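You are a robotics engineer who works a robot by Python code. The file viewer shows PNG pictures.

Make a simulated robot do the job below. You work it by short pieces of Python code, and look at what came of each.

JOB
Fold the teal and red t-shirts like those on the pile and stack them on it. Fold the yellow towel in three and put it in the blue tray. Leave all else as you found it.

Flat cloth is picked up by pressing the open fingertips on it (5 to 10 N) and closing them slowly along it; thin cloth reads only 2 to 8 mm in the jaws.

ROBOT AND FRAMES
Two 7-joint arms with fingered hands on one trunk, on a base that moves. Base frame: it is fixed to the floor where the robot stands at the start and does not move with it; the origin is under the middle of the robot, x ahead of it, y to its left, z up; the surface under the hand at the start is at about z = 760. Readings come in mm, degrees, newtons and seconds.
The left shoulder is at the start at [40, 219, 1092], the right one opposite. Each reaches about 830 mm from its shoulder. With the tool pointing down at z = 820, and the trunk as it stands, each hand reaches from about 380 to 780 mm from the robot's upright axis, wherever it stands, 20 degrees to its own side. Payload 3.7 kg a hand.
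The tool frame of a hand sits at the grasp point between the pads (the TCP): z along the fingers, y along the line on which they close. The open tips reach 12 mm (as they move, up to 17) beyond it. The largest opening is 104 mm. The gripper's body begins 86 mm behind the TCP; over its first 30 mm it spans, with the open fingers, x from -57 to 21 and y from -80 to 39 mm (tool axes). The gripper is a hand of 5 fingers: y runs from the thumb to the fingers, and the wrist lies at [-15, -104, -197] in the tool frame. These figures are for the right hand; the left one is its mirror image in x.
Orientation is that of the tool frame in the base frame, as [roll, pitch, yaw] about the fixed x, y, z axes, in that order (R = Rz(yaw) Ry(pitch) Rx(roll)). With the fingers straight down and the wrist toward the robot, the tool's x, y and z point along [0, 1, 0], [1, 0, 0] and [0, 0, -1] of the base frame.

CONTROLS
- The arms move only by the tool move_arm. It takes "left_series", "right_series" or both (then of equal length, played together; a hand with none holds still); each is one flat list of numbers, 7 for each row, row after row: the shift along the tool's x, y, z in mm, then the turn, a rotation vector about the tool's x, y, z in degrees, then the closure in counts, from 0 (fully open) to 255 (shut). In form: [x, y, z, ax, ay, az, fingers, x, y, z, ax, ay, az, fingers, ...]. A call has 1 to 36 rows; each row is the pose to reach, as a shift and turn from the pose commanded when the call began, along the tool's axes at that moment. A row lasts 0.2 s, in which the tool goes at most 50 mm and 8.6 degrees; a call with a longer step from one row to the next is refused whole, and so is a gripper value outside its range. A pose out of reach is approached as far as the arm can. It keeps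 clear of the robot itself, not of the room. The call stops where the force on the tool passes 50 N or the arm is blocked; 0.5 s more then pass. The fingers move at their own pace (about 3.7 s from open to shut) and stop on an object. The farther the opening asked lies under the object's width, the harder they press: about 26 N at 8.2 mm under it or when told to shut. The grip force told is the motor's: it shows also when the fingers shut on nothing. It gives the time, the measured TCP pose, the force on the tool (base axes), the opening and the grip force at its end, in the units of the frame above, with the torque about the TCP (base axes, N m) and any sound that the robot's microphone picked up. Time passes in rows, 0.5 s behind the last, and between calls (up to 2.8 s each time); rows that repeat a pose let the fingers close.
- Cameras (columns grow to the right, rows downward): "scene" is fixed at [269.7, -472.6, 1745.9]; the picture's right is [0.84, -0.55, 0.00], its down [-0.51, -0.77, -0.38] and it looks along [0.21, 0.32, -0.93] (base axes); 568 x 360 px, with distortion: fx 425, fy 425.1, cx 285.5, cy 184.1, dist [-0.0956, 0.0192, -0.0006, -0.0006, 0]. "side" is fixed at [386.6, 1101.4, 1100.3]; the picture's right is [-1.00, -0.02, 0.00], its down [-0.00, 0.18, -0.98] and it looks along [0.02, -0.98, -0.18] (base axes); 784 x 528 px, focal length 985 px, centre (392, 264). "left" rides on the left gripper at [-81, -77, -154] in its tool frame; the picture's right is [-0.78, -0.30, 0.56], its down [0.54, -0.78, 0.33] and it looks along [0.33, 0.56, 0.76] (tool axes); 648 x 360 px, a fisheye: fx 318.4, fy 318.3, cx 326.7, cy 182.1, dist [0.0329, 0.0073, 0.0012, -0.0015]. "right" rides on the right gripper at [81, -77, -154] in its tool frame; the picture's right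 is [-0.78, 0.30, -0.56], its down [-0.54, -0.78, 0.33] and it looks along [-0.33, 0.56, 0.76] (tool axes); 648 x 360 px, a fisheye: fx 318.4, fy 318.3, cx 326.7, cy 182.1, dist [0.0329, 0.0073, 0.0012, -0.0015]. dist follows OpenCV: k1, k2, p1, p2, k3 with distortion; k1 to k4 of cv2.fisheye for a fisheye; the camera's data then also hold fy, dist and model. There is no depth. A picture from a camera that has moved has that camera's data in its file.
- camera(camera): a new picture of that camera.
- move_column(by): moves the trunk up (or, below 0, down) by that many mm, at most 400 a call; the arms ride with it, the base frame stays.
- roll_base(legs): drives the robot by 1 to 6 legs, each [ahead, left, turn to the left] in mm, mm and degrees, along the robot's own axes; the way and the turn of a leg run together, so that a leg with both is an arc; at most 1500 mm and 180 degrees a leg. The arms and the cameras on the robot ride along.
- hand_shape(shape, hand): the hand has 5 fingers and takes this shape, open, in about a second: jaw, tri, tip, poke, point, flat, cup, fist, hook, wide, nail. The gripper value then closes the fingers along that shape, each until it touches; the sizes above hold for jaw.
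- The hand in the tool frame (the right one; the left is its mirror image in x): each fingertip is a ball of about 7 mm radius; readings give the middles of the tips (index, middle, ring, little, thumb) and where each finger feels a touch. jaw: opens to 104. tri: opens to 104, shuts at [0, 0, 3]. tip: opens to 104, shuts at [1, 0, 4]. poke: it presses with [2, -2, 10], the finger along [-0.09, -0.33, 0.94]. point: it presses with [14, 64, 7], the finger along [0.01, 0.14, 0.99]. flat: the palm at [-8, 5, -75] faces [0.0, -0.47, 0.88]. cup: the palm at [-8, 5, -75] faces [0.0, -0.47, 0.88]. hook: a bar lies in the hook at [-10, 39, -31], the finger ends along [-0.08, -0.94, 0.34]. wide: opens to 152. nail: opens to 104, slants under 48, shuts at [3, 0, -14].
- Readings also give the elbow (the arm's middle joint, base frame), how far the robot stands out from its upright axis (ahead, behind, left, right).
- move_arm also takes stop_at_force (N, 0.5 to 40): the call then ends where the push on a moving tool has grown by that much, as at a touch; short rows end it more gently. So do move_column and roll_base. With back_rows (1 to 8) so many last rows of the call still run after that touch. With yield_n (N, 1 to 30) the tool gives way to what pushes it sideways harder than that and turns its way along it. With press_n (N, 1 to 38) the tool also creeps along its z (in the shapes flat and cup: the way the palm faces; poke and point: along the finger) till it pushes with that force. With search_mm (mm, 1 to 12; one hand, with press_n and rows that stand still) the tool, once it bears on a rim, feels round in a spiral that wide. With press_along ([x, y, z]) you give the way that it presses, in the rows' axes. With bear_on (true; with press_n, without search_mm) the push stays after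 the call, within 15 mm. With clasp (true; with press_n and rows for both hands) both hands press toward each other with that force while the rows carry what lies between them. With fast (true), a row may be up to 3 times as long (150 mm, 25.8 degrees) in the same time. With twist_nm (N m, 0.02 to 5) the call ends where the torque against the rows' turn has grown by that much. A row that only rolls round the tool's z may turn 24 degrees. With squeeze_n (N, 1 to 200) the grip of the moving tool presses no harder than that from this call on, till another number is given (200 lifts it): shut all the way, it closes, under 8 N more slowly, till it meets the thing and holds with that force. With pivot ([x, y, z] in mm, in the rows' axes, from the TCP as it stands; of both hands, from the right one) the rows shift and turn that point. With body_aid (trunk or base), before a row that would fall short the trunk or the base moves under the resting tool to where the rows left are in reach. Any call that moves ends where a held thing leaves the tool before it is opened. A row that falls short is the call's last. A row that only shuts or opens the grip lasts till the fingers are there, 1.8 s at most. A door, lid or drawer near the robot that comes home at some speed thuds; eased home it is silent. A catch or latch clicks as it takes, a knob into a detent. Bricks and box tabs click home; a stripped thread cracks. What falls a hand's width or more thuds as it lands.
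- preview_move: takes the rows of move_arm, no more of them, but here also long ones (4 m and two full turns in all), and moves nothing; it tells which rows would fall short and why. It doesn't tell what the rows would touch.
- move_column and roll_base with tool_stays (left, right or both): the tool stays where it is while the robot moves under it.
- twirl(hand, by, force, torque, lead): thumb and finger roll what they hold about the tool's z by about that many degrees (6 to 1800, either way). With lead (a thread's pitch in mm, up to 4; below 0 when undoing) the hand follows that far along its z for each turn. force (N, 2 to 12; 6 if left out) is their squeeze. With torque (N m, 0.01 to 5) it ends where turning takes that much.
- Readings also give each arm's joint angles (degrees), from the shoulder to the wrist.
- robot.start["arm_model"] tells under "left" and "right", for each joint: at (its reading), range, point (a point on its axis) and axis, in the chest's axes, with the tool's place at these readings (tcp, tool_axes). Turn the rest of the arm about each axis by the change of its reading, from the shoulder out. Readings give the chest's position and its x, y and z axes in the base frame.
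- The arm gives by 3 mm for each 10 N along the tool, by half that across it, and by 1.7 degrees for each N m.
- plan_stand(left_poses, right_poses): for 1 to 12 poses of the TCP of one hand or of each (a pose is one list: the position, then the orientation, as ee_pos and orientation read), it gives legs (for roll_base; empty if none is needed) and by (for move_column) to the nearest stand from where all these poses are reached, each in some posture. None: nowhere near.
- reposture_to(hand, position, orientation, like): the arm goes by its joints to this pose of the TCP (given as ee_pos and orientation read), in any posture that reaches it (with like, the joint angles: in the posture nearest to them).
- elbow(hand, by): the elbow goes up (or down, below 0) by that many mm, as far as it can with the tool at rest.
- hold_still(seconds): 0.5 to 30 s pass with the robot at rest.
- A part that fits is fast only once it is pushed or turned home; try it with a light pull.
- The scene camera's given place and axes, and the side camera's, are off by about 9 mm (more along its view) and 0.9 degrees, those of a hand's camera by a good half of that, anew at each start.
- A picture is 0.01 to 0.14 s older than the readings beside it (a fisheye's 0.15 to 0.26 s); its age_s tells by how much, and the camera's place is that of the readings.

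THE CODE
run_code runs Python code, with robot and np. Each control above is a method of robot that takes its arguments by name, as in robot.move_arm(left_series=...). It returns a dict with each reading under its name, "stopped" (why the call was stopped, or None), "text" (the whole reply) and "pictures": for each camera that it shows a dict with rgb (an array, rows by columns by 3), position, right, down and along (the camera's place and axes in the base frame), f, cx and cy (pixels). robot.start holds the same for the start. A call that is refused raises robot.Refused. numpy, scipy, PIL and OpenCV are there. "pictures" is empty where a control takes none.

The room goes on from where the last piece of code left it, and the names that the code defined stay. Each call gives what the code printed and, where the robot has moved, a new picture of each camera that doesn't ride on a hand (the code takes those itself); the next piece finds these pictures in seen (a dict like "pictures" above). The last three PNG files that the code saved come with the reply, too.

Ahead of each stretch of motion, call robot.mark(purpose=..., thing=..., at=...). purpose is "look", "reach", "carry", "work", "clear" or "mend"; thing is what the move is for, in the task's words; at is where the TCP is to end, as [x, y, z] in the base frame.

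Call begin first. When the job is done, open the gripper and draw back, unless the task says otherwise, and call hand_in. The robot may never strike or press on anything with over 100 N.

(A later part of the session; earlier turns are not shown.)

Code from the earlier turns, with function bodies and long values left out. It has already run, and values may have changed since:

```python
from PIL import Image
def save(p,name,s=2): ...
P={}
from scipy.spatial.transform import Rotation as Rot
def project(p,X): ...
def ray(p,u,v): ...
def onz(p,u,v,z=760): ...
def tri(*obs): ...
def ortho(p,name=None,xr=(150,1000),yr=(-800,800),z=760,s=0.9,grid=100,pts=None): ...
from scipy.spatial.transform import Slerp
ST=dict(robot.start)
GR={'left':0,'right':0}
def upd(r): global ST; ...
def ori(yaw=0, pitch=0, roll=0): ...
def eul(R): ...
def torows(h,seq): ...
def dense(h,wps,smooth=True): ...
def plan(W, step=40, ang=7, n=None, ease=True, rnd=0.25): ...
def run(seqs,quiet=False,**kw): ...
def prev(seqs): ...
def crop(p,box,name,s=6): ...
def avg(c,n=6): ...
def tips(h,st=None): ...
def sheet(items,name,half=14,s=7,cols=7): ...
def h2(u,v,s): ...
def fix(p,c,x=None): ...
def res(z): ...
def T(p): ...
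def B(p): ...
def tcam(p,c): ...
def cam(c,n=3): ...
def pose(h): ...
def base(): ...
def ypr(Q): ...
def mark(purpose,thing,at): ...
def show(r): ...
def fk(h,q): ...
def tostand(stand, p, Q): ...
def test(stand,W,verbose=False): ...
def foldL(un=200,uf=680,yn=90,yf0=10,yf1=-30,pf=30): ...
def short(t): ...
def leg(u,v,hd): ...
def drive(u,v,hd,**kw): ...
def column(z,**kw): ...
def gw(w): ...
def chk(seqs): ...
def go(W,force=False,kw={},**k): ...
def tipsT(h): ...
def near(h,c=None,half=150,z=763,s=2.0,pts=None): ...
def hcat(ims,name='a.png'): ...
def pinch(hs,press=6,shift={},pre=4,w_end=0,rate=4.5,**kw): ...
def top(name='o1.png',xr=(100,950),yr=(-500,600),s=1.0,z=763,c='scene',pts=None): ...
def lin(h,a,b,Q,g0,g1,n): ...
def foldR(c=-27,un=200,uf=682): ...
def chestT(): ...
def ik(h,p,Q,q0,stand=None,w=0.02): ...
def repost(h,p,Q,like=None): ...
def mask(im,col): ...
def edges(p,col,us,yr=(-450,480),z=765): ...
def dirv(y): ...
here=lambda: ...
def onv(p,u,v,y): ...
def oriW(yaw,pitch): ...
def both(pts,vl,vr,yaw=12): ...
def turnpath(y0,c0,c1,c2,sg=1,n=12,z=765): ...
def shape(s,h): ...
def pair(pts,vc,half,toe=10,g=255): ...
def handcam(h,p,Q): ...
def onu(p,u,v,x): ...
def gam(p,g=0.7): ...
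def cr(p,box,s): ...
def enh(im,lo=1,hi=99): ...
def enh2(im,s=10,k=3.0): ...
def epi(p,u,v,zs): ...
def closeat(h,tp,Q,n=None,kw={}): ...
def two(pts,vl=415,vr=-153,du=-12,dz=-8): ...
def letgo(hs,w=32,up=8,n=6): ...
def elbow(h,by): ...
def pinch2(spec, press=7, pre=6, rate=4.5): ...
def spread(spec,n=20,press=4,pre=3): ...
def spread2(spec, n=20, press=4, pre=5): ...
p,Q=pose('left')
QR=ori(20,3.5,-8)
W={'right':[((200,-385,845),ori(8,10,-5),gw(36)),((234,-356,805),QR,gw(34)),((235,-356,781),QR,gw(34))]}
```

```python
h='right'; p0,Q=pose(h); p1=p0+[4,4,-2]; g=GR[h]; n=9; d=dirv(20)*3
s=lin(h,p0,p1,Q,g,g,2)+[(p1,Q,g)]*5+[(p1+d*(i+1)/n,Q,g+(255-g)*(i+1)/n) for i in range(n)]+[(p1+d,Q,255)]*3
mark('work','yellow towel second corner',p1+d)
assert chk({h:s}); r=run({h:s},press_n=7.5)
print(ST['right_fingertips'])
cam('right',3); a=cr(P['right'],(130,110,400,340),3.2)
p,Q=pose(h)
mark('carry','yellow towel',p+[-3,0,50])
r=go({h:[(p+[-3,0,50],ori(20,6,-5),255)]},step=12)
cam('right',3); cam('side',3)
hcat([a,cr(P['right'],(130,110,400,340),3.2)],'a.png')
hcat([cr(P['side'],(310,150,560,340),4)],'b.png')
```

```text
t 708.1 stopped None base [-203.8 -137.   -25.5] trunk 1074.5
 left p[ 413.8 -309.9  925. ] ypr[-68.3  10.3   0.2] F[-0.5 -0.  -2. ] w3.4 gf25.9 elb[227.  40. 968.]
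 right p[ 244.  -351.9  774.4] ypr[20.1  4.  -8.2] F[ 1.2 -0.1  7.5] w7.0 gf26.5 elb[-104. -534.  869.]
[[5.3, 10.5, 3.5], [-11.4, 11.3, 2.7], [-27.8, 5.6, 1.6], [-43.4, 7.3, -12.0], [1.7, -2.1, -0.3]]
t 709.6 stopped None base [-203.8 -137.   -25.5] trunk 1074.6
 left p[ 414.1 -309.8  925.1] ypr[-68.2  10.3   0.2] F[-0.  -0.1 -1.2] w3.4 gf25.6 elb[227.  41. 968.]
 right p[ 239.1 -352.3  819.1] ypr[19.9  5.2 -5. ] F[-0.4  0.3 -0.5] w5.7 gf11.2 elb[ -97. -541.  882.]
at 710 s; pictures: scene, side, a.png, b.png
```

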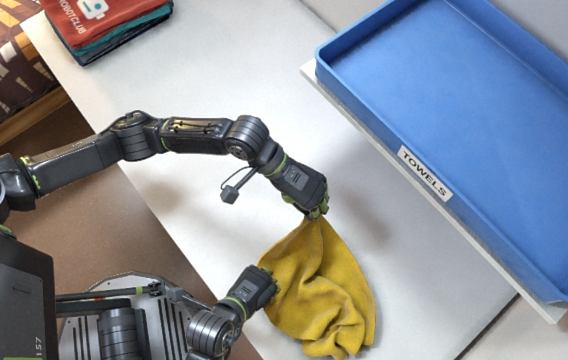

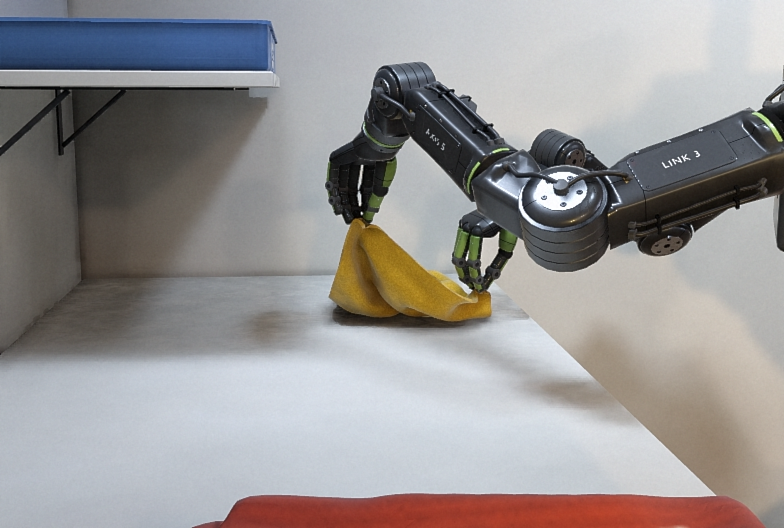

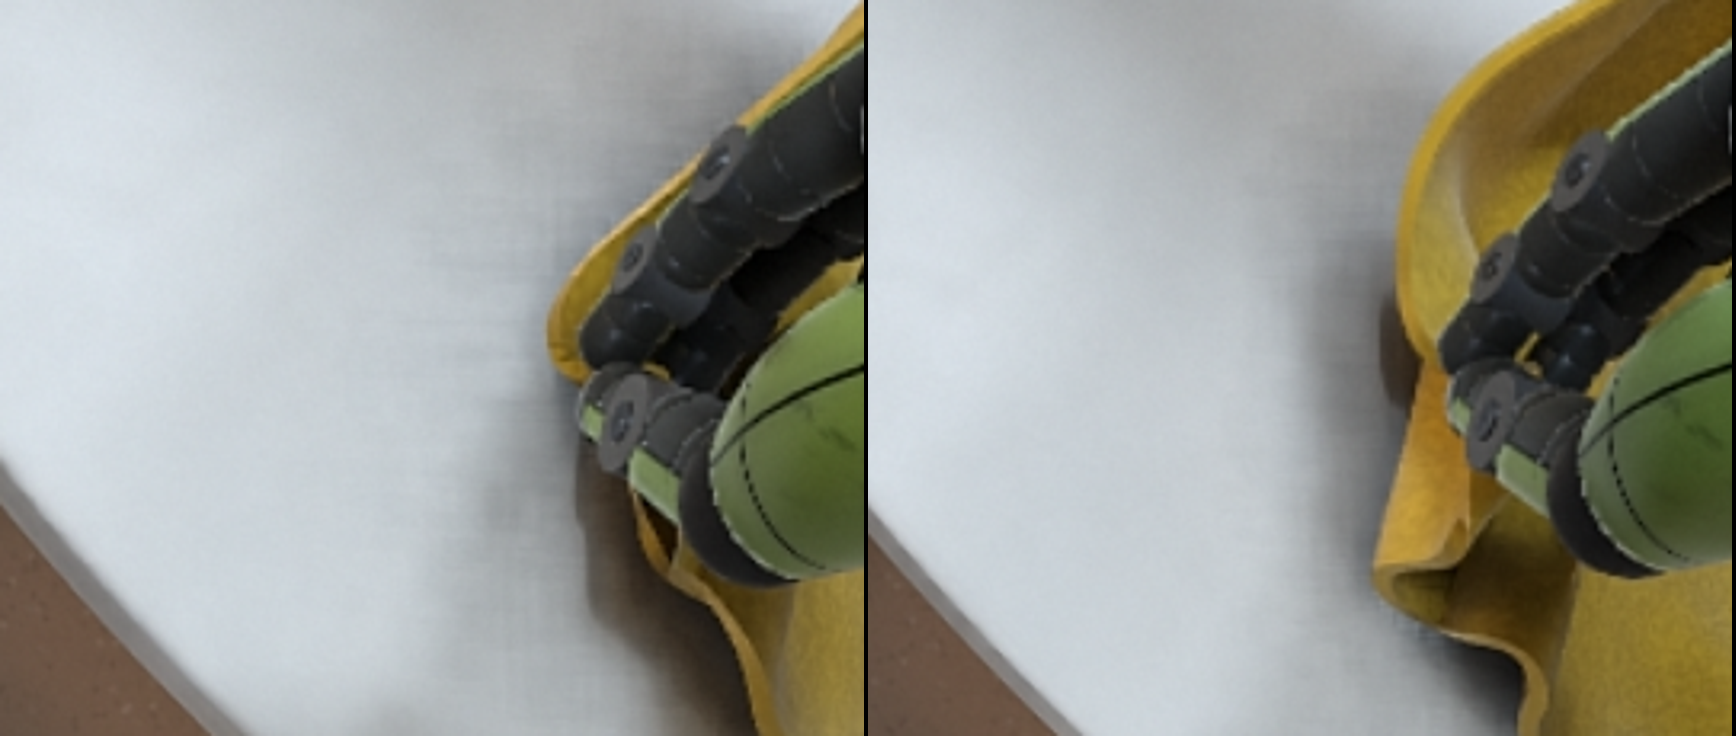

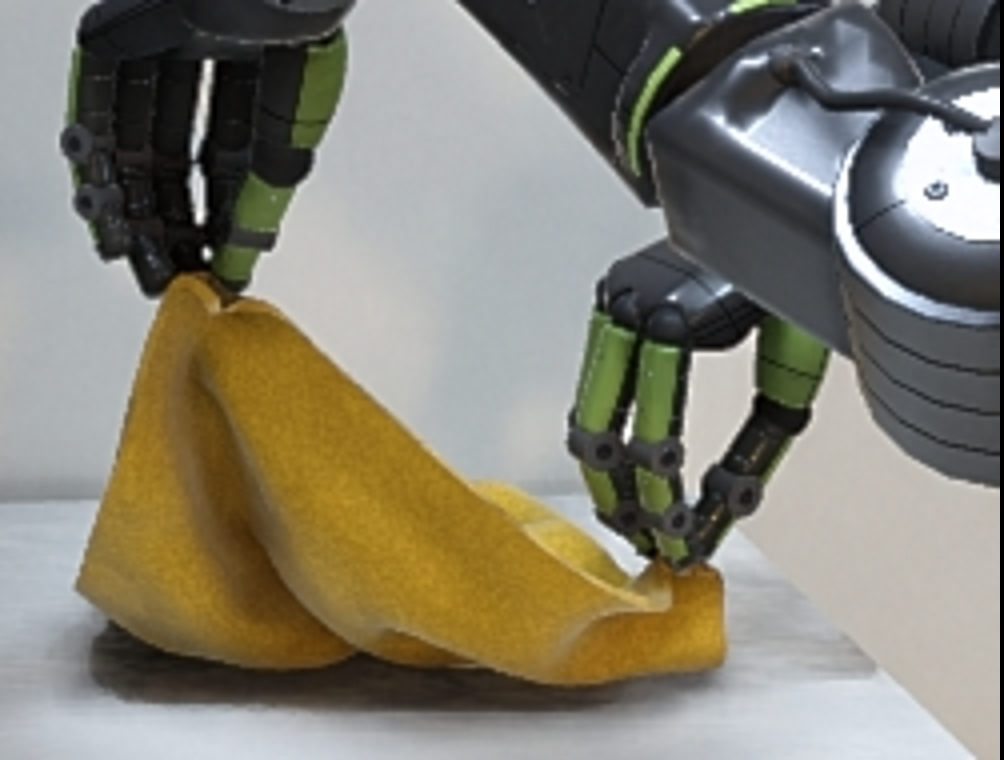

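```python
mark('work','yellow towel, spread out',(330,-270,1200))
W={'left':[((410,-250,1000),ori(-68,12),255),((385,-165,1200),ori(-66,20),255)],
   'right':[((255,-380,960),ori(25,10,-2),255),((280,-390,1200),ori(28,20),255)]}
r=go(W,step=30,ang=6)
cam('left',3);cam('right',3)
hcat([cr(P['left'],(0,0,648,360),1.4),cr(P['right'],(0,0,648,360),1.4)],'h.png')
```

```text
t 713.9 stopped stopped in row 15 (left hand): the held thing left the tool; the commanded pose is now the measured one base [-203.8 -137.   -25.5] trunk 1074.6
 left p[ 385.2 -164.7 1200.6] ypr[-65.8  19.8  -0.2] F[-0.  -0.2 -0.7] w0.5 gf25.9 elb[ 241.  102. 1094.]
 right p[ 279.9 -390.8 1200.8] ypr[28.1 20.4  0.2] F[-0.6  0.4 -0.7] w5.5 gf12.0 elb[  -8. -540. 1102.]
  >> stopped in row 15 (left hand): the held thing left the tool; the commanded pose is now the measured one
at 717 s; pictures: scene, side, h.png
```

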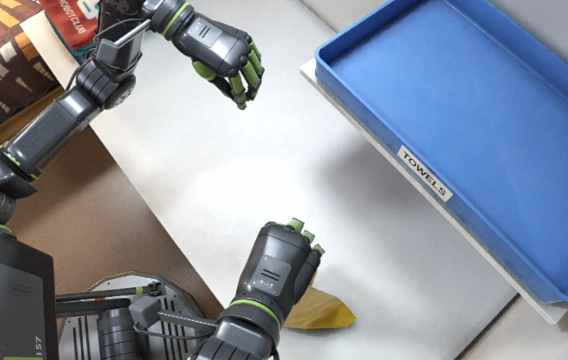

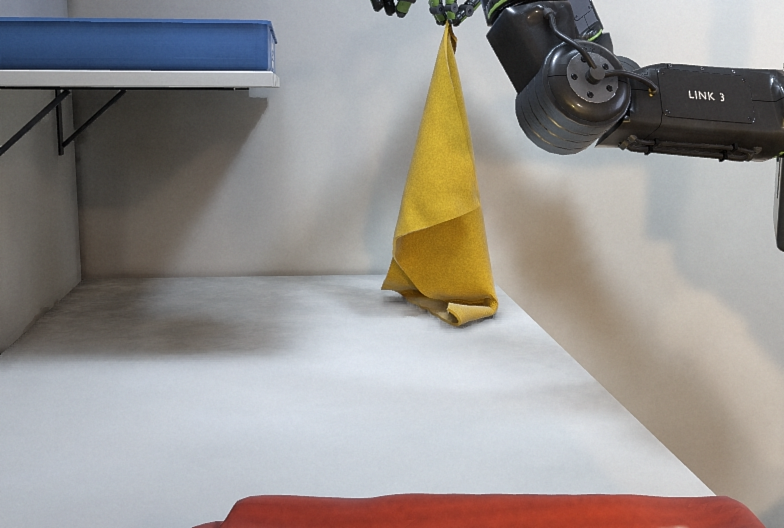

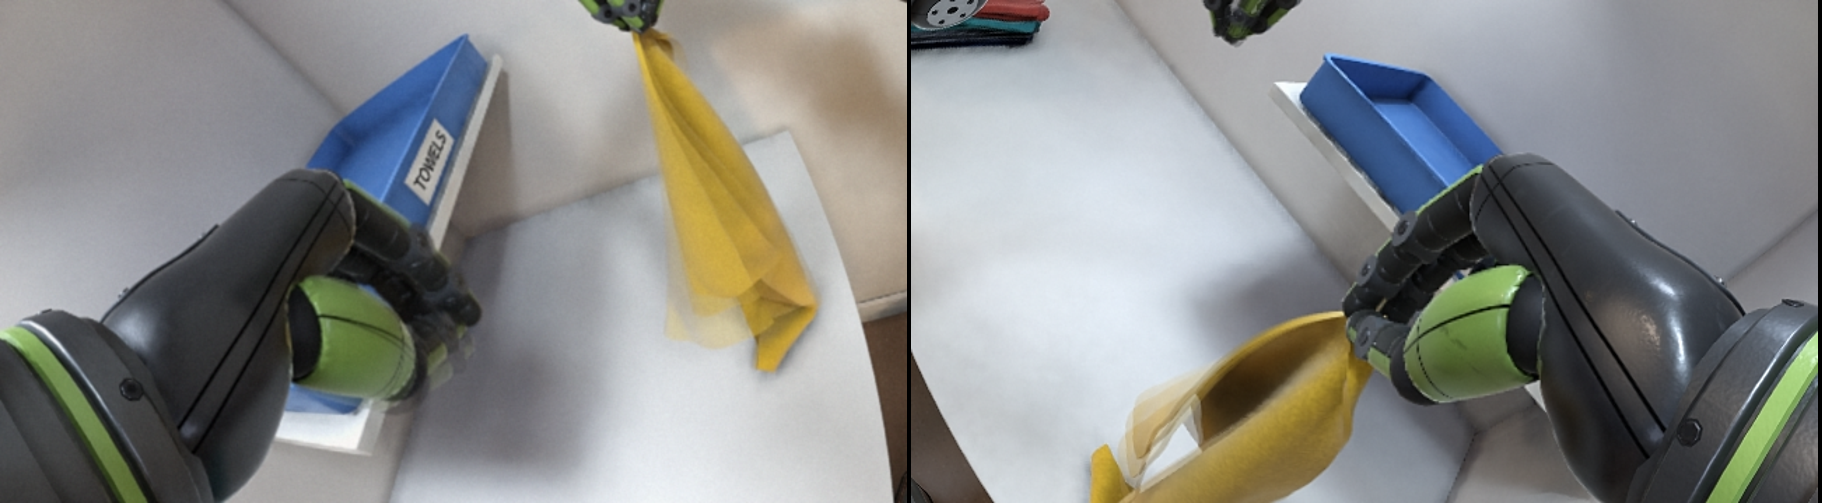

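```python
cam('left',6);cam('right',6);cam('side',6);cam('scene',4)
hcat([cr(P['left'],(400,0,620,290),3.2),cr(P['side'],(360,0,540,340),2.8),cr(P['right'],(90,200,370,360),2.4)],'a.png')
```

```text
at 721 s; pictures: a.png
```

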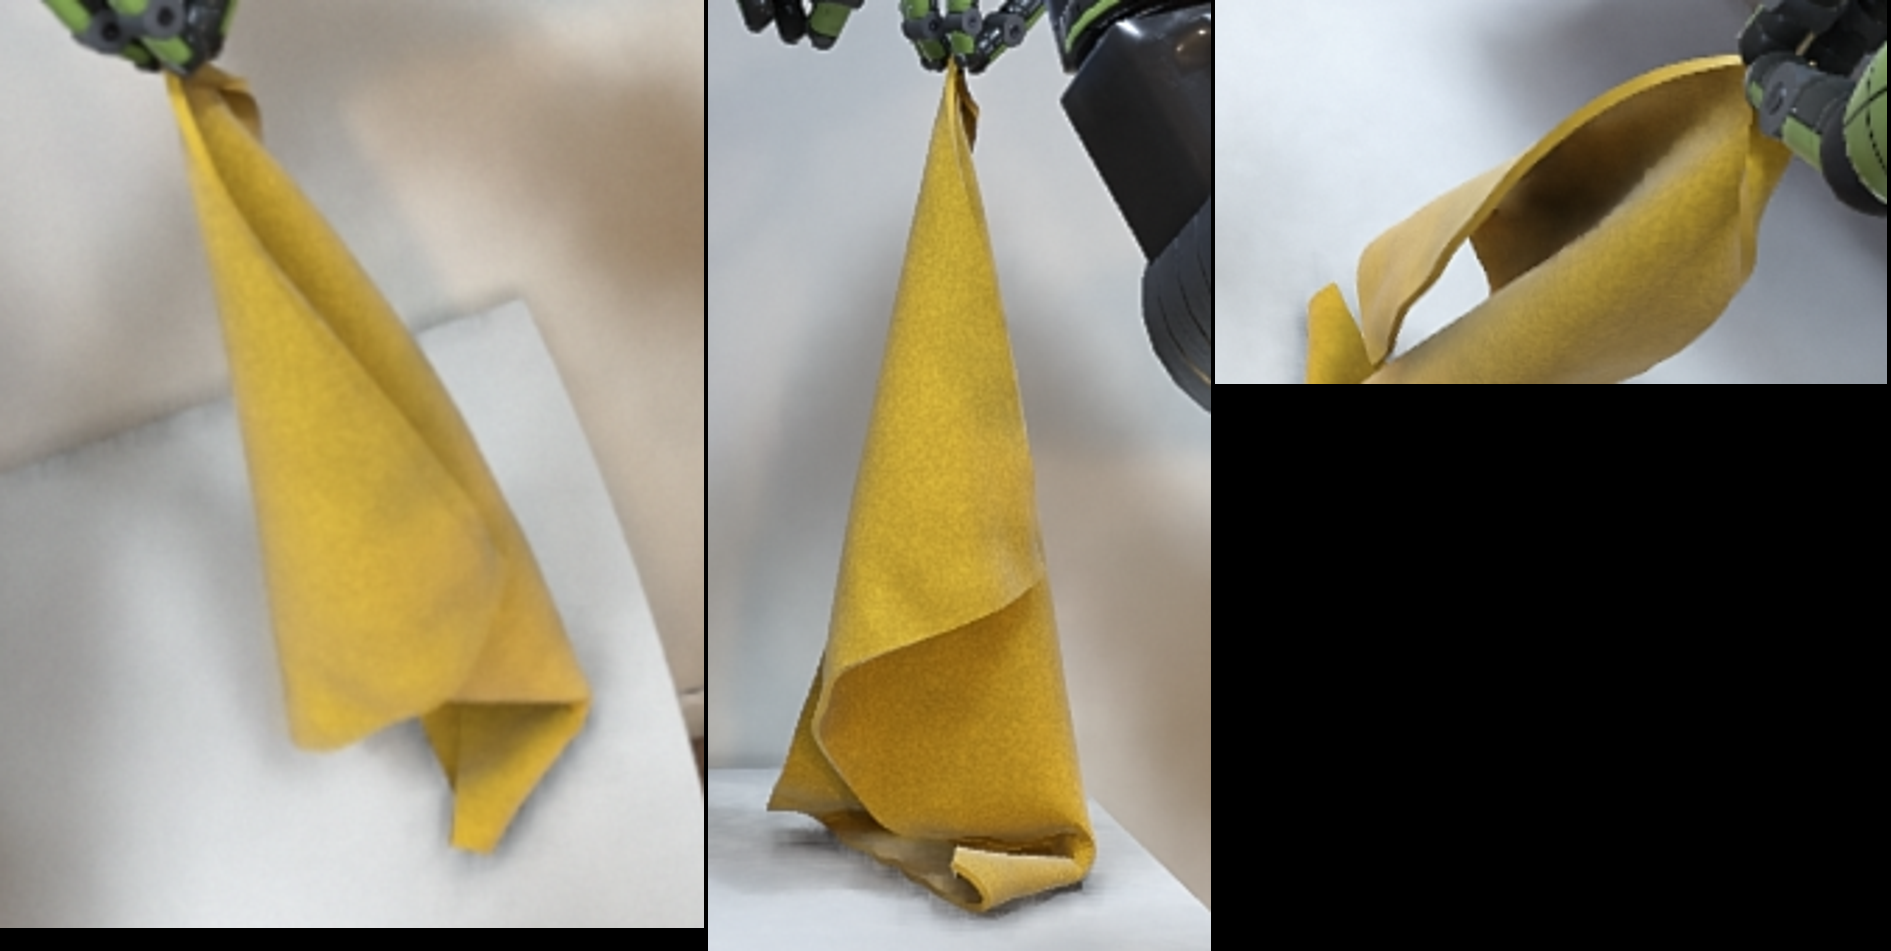

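```python
print('A',tri((P['side'],479.6,206),(P['left'],557,175),(P['right'],158,351)),tri((P['side'],479.6,206),(P['right'],158,351)))
print('bulge',tri((P['side'],360+(822-708)/2.8,715/2.8),(P['left'],400+315/3.2,750/3.2)))
print('Dtip',tri((P['side'],360+(955-708)/2.8,850/2.8),(P['left'],400+455/3.2,845/3.2)))
hcat([cr(P['left'],(425,0,505,70),9),cr(P['side'],(425,5,480,80),9),cr(P['right'],(280,200,360,330),5)],'a.png')
Image.fromarray(cr(P['scene'],(230,230,380,360),6)).save('b.png')
```

```text
A (array([ 244.8, -378.4,  931.8]), [3.0, 2.8, 0.9]) (array([ 243.2, -378.9,  932.4]), [1.6, 1.6])
bulge (array([ 359.7, -343.6,  864.2]), [3.0, 3.0])
Dtip (array([ 297.5, -308.6,  800.4]), [0.0, 0.0])
at 721 s; pictures: a.png, b.png
```

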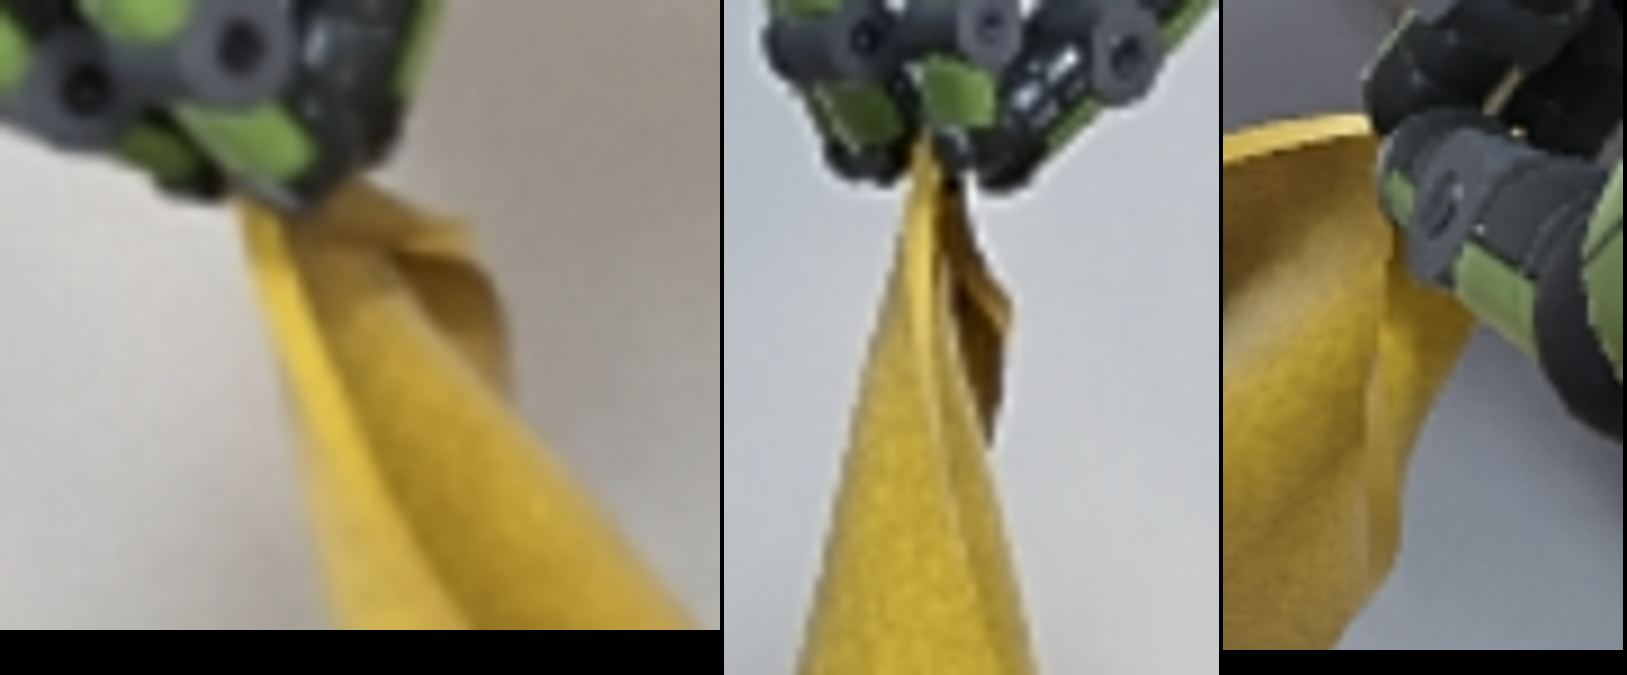

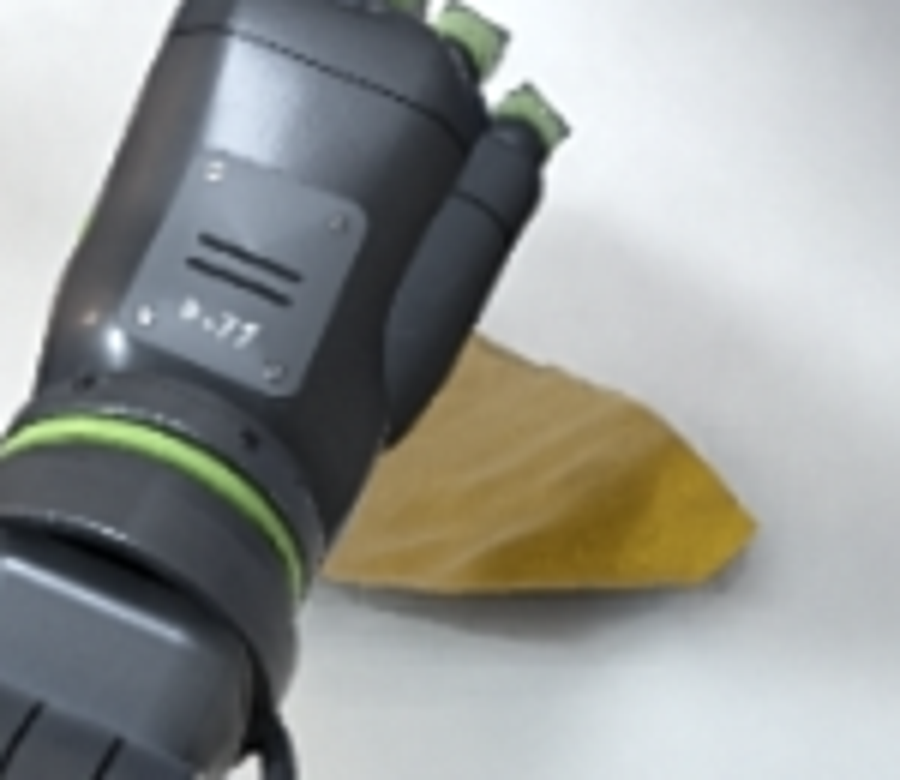

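```python
def curve3(pa,ptsa,pb,polyb):
    polyb=np.array(polyb,float); D=np.vstack([np.linspace(polyb[i],polyb[i+1],30) for i in range(len(polyb)-1)])
    out=[]
    for a in ptsa:
        R_=[tri((pa,*a),(pb,*b)) for b in D]; k=int(np.argmin([x[1][0] for x in R_])); out.append(np.r_[R_[k][0],R_[k][1][0]])
    return np.array(out).round(1)
Lp=lambda x,y:(400+x/3.2,y/3.2); Rp=lambda x,y:(90+(x-1215)/2.4,200+y/2.4); Sp=lambda x,y:(360+(x-708)/2.8,y/2.8)
Rpoly=[Rp(*q) for q in [(1745,58),(1680,68),(1600,105),(1530,158),(1470,228),(1420,295),(1395,335),(1378,362)]]
print(curve3(P['side'],[Sp(*q) for q in [(968,170),(1000,300),(1020,420),(1032,500),(1040,550),(1043,577)]],P['right'],Rpoly))
Lpoly=[Lp(*q) for q in [(503,560),(497,620),(475,670),(440,708),(380,735),(320,752)]]
print(curve3(P['side'],[Sp(*q) for q in [(1010,600),(970,620),(920,640),(870,658),(835,675)]],P['left'],Lpoly))
Rpoly2=[Rp(*q) for q in [(1378,362),(1366,325),(1357,280),(1368,245),(1420,210)]]
print(curve3(P['side'],[Sp(*q) for q in [(1010,600),(970,620),(920,640),(870,658)]],P['right'],Rpoly2))
ortho(P['right'],'o1.png',xr=(180,420),yr=(-480,-280),z=935,s=4,grid=50);
```

```text
[[ 287.4 -362.7 1142.1    0.1]
 [ 269.9 -361.4 1076.8    0.2]
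 [ 257.2 -367.9 1015.1    0.2]
 [ 249.2 -373.9  973.1    0. ]
 [ 243.8 -378.1  946.3    0.1]
 [ 243.3 -378.7  932.3    1.7]]
[[ 266.5 -335.9  925.2    0.1]
 [ 289.7 -320.5  917.1    0. ]
 [ 315.1 -320.1  907.1    0.2]
 [ 340.2 -322.9  897.7    0.2]
 [ 353.5 -329.5  886.9    4.2]]
[[ 265.9 -340.4  924.6    0. ]
 [ 288.6 -328.2  916.2    0.2]
 [ 314.1 -327.   906.1    0.2]
 [ 336.5 -326.1  895.7    3.8]]
at 721 s; pictures: o1.png
```

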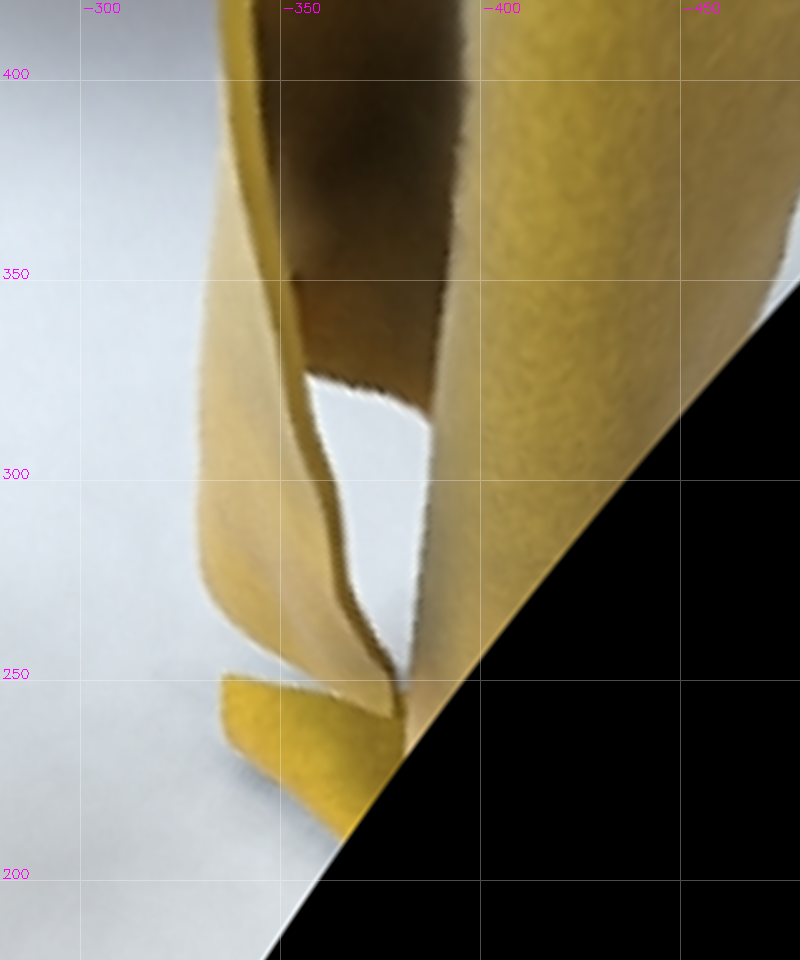

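```python
for az in (0,25,50):
    for rl in (-50,-75):
        print(az,rl,short(test(here(),{'left':[((250,-60,1000),ori(-10,20)),((200,-150,900),ori(az+60,15,rl+20)),((270,-240,870),ori(az+90,0,rl))]})))
```

```text
0 -50 L:1,2,3:joint 4 at i
0 -75 L:1,2,3:joint 4 at i
25 -50 L:1,2,3:joint 4 at i
25 -75 L:1,2,3:joint 4 at i
50 -50 L:1,2,3:joint 4 at i
50 -75 L:1,2,3:joint 4 at i
at 721 s; pictures: scene, side
```

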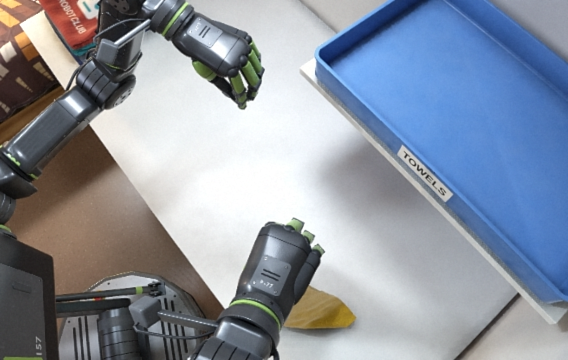

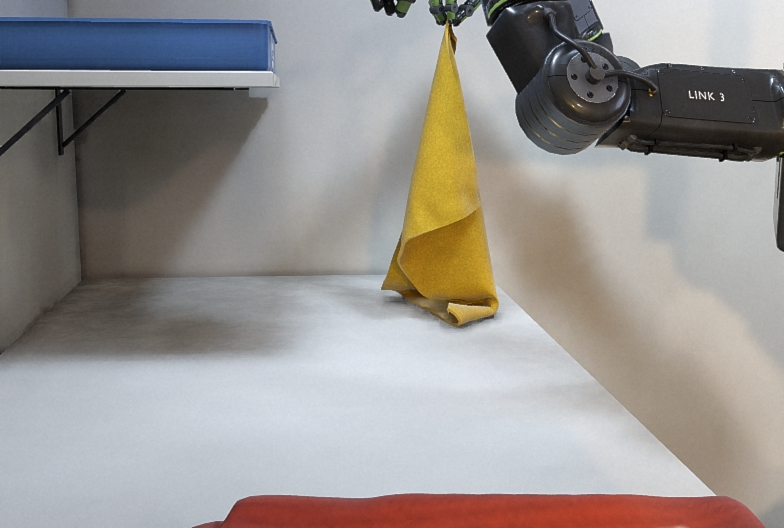

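```python
S=(-300,0,0,1075)
for A in [(280,0,880),(280,120,880)]:
  for az in (-30,0,25,50):
    res=[]
    for rl in (-40,-60,-85):
        Qe=ori(az+90,0,rl); Qm=Slerp([0,1],Rot.concatenate([ori(-40,20),Qe]))
        ws=[((A[0]-10,A[1]+150,1050),Qm(0.25)),((A[0]-30,A[1]+100,950),Qm(0.5)),((A[0]-50,A[1]+30,900),Qm(0.75)),(A,Qe)]
        res.append(short(test(S,{'left':ws})))
    print(A,az,res)
```

```text
(280, 0, 880) -30 ['ok', 'ok', 'ok']
(280, 0, 880) 0 ['ok', 'ok', 'ok']
(280, 0, 880) 25 ['L:3,4:the arm woul', 'L:4:the arm woul', 'L:4:the arm woul']
(280, 0, 880) 50 ['L:3,4:the arm woul', 'L:3,4:the arm woul', 'L:3,4:the arm woul']
(280, 120, 880) -30 ['ok', 'ok', 'ok']
(280, 120, 880) 0 ['ok', 'ok', 'ok']
(280, 120, 880) 25 ['L:4:the arm woul', 'ok', 'ok']
(280, 120, 880) 50 ['L:4:the arm woul', 'L:4:the arm woul', 'L:4:the arm woul']
at 721 s; pictures: scene, side
```

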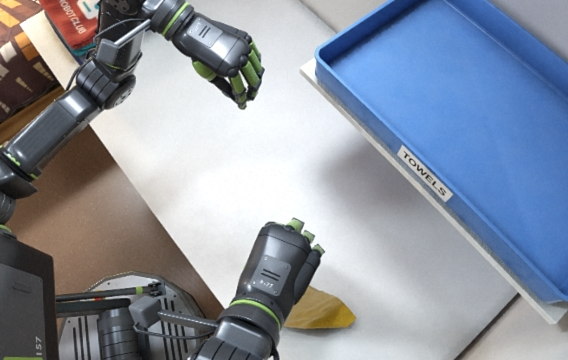

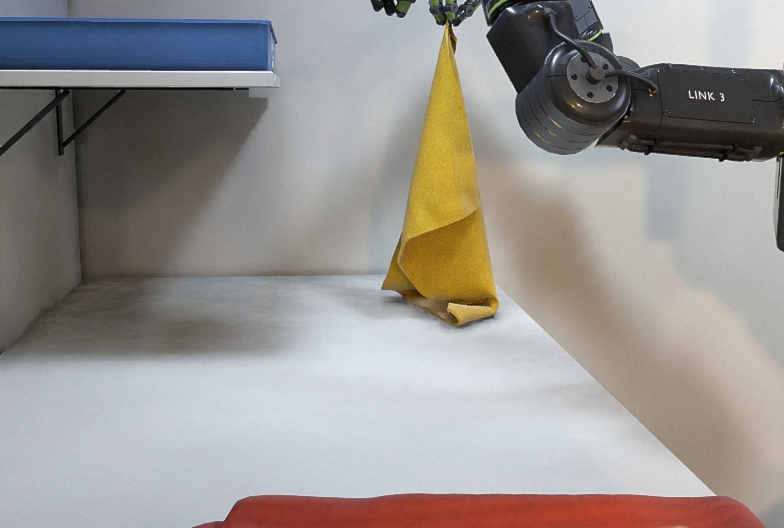

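```python
S=(-300,0,0,1075)
pr,Qr=tostand(S,(305,50,1140),ori(0,20)); pl,Ql=tostand(S,(215,330,1080),ori(-10,15))
mark('mend','yellow towel, regain its corner',(305,50,1140))
r=go({'left':[(pl,Ql,gw(50))],'right':[(pr,Qr,255)]},step=25,ang=6)
if not r.get('stopped'): r=drive(-300,0,0)
robot.hold_still(seconds=1.0)
cam('left',4);cam('right',4);cam('side',4);cam('scene',4)
hcat([cr(P['left'],(0,0,648,360),1.4),cr(P['right'],(0,0,648,360),1.4)],'h.png')
```

```text
t 723.8 stopped None base [-203.8 -137.   -25.5] trunk 1074.2
 left p[ 402.7  -61.2 1079.6] ypr[-35.6  14.9  -0.2] F[ 0.   0.1 -1. ] w48.9 gf0.0 elb[ 197.  208. 1023.]
 right p[ 362.8 -351.6 1139.7] ypr[-25.3  20.   -0. ] F[-1.1  0.1 -0.1] w5.7 gf11.4 elb[  32. -464. 1122.]
t 726.2 stopped None base [-297.3    2.     0.5] trunk 1074.3
 left p[ 214.4  331.1 1079.5] ypr[-9.4 15.2 -0.2] F[-0.5  0.2 -0.8] w48.9 gf0.0 elb[ -88.  484. 1023.]
 right p[ 304.5   52.7 1140. ] ypr[ 0.4 20.1 -0.1] F[-0.9  0.  -0.3] w5.2 gf11.3 elb[  56. -193. 1122.]
at 735 s; pictures: scene, side, h.png
```

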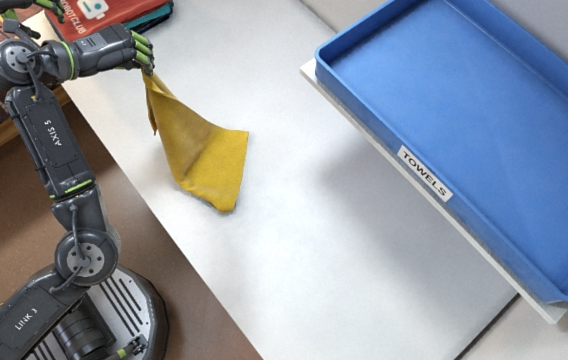

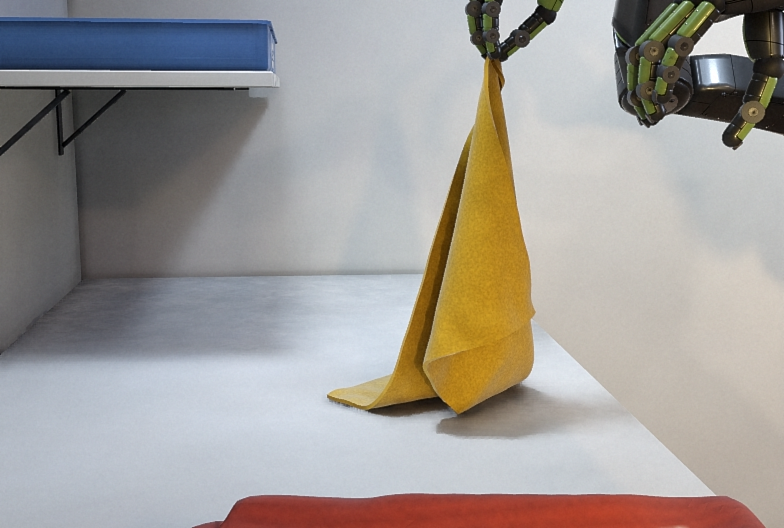

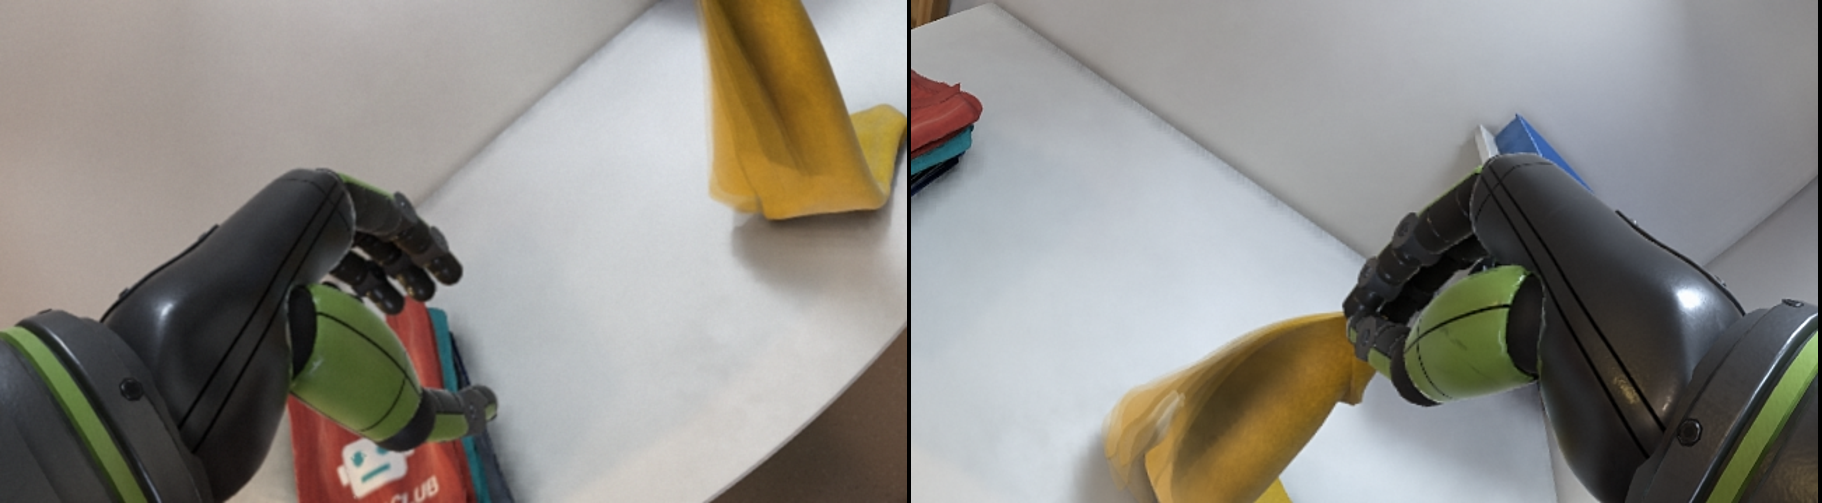

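```python
cam('left',2);cam('right',2);cam('side',2);cam('scene',2)
hcat([cr(P['left'],(470,0,648,190),3.6),cr(P['side'],(400,40,560,430),2.3),cr(P['right'],(110,200,350,360),3)],'a.png')
Image.fromarray(cr(P['scene'],(120,60,270,225),6)).save('b.png')
```

```text
at 738 s; pictures: a.png, b.png
```

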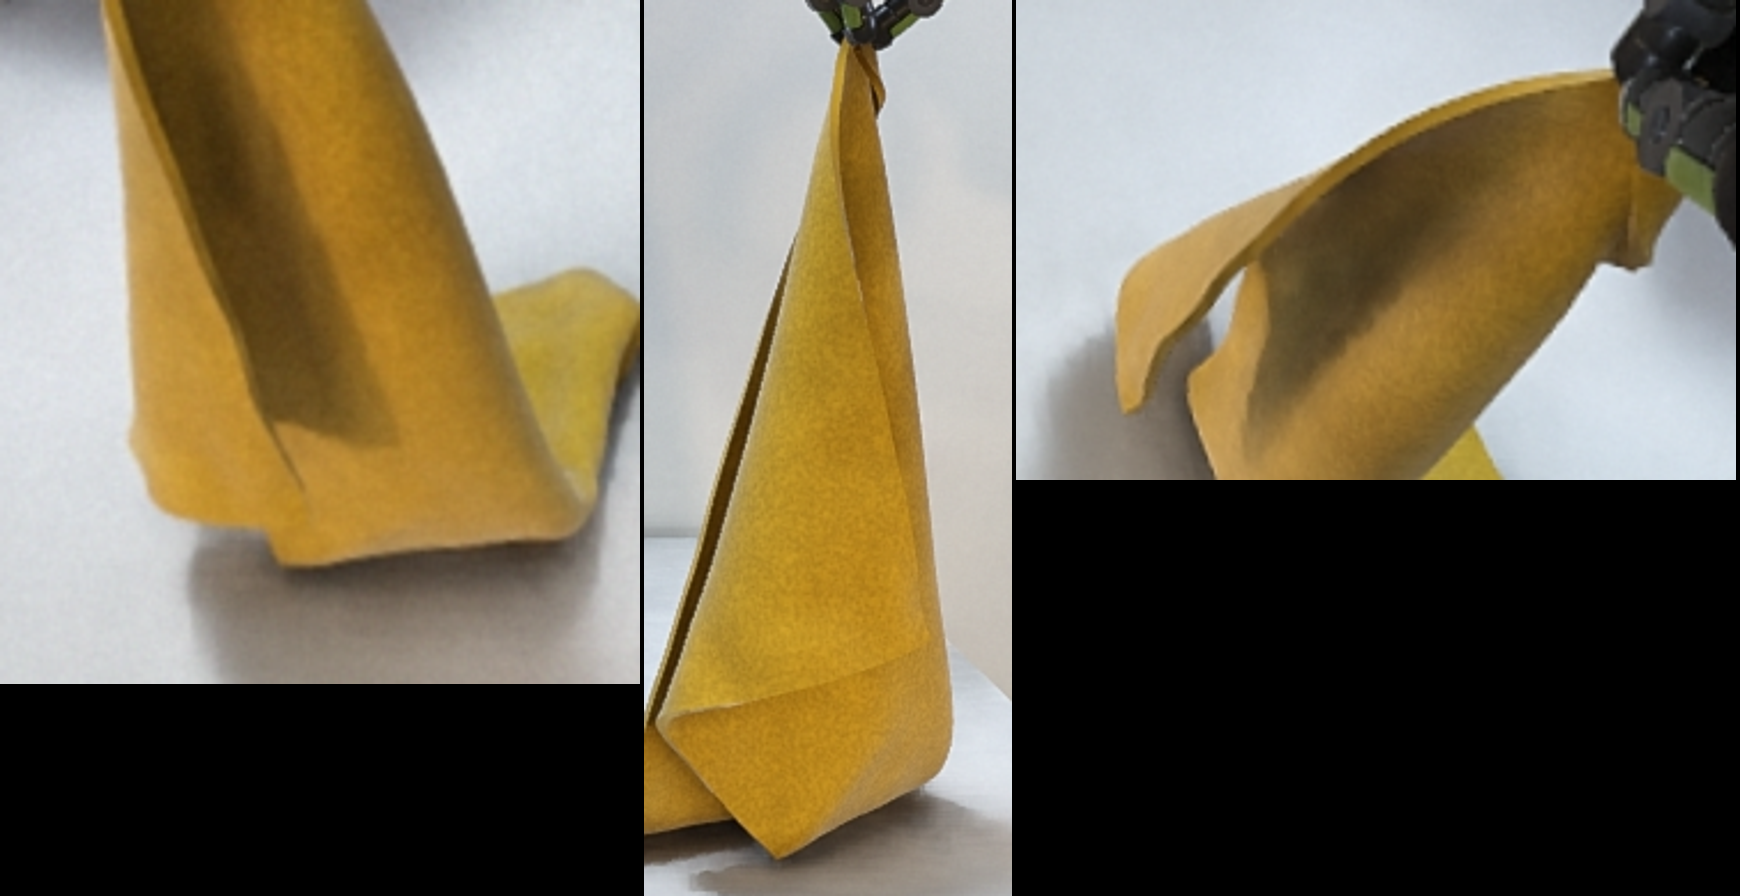

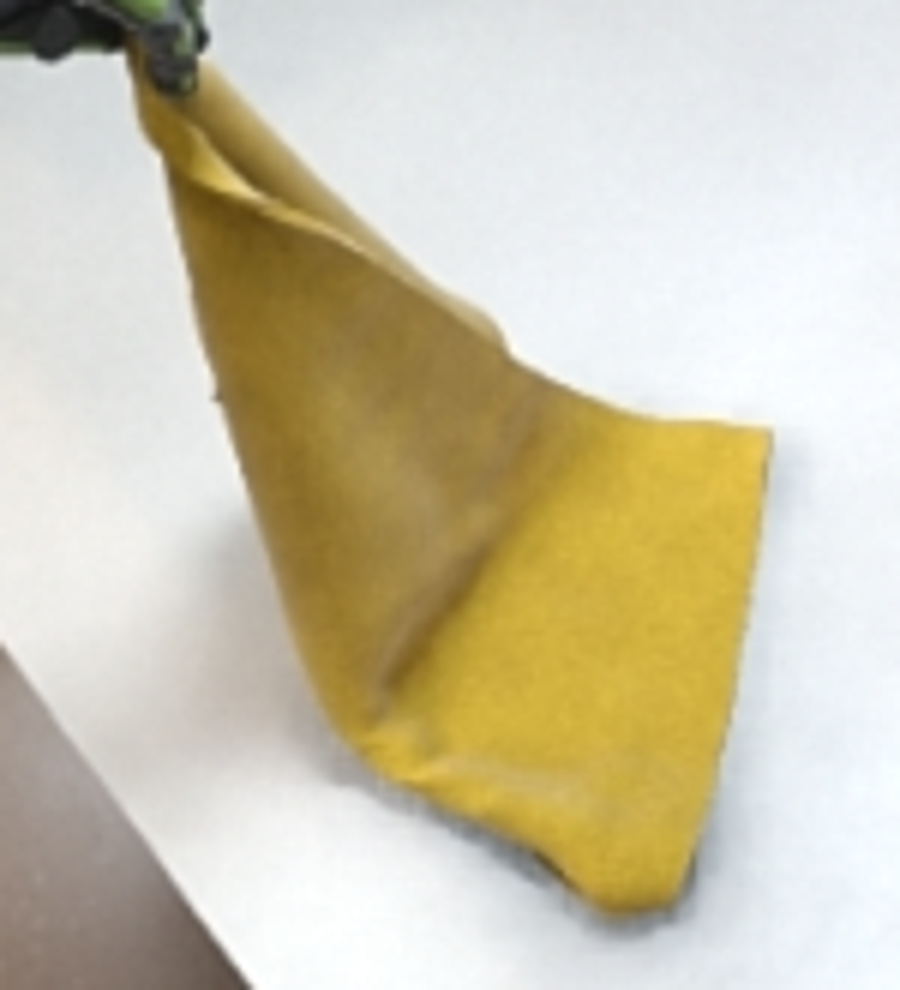

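```python
print('A',tri((P['side'],523,320.4),(P['left'],556,145),(P['right'],148.3,337.3)))
Sp=lambda x,y:(400+(x-644)/2.3,40+y/2.3); Rp=lambda x,y:(110+(x-1016)/3,200+y/3); Lp=lambda x,y:(470+x/3.6,y/3.6)
print(curve3(P['side'],[Sp(*q) for q in [(890,662),(850,675),(800,690),(750,700)]],P['right'],[Rp(*q) for q in [(1131,412),(1118,380),(1117,330),(1125,280),(1150,250),(1200,222)]]))
print(curve3(P['side'],[Sp(*q) for q in [(890,662),(850,675),(800,690),(750,700)]],P['left'],[Lp(*q) for q in [(310,524),(260,528),(200,522),(160,508),(135,460)]]))
print(curve3(P['side'],[Sp(*q) for q in [(880,390),(900,480),(915,560),(922,610)]],P['left'],[Lp(*q) for q in [(190,220),(235,330),(265,420),(300,485),(310,522)]]))
ims=[]
for i in range(4):
    cam('right',1); ims.append(ortho(P['right'],None,xr=(220,400),yr=(-40,160),z=885,s=2.3,grid=50))
hcat(ims,'o1.png')
```

```text
A (array([286. ,  97.5, 872.1]), [2.0, 3.1, 3.3])
[[302.  105.3 866.6   0. ]
 [321.  112.7 863.    0.1]
 [343.7 116.9 857.9   0.1]
 [364.5 111.6 852.4   0.2]]
[[303.6 112.8 868.4   0.1]
 [322.9 122.1 865.4   0.1]
 [345.1 124.3 859.9   0.1]
 [365.1 115.4 853.4   0.2]]
[[308.3 100.5 985.8   0.1]
 [299.3 103.  947.    0.2]
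 [291.8 103.6 911.7   0. ]
 [287.5 101.1 888.8   0.1]]
at 738 s; pictures: o1.png
```

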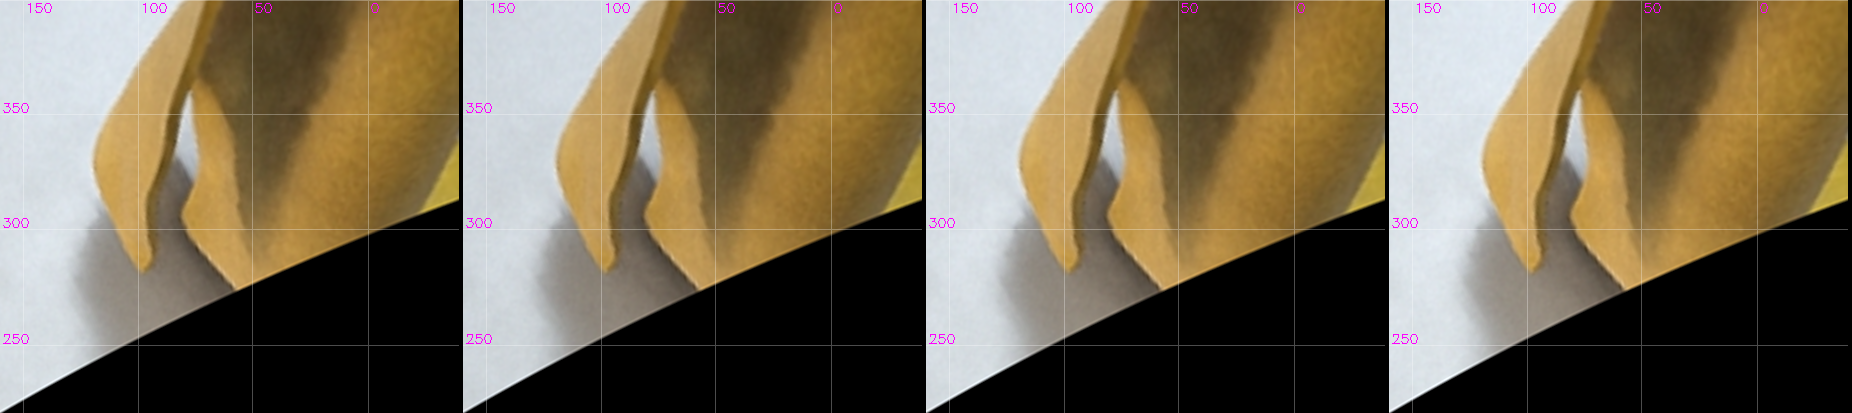

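```python
G=np.array([306,106.,887]); Qe=ori(100,0,-80); zt=Qe.apply([0,0,1]); print(zt,Qe.apply([0,1,0]))
p0,Q0=pose('left'); sl=Slerp([0,1],Rot.concatenate([Q0,Qe]))
pre=G-zt*62
W={'left':[((222,270,1010),sl(0.35),gw(48)),((232,170,935),sl(0.75),gw(46)),(pre,Qe,gw(44))]}
sq=plan(W,step=35,ang=7.5); sq2={'left':sq['left']+[(G,Qe,gw(44))]}
ok=chk(sq2); print(ok,len(sq['left']))
if ok:
    mark('mend','yellow towel, regain its corner',pre)
    r=run(sq)
    cam('left',3);cam('right',3);cam('side',3)
    hcat([cr(P['left'],(200,0,648,360),2.2),cr(P['right'],(60,160,350,360),3)],'a.png')
```

```text
[ 1.   0.2 -0.2] [-0.2  1.   0. ]
True 18
t 742.5 stopped None base [-297.4    2.     0.4] trunk 1074.7
 left p[246.2  95.3 896.8] ypr[ 99.7   0.4 -80. ] F[-0.1 -0.3 -1. ] w45.2 gf0.1 elb[-86. 185. 811.]
 right p[ 304.7   50.7 1139.5] ypr[ 0.4 20.  -0. ] F[-0.9  0.  -0.3] w5.2 gf12.2 elb[  56. -192. 1122.]
at 743 s; pictures: scene, side, a.png
```

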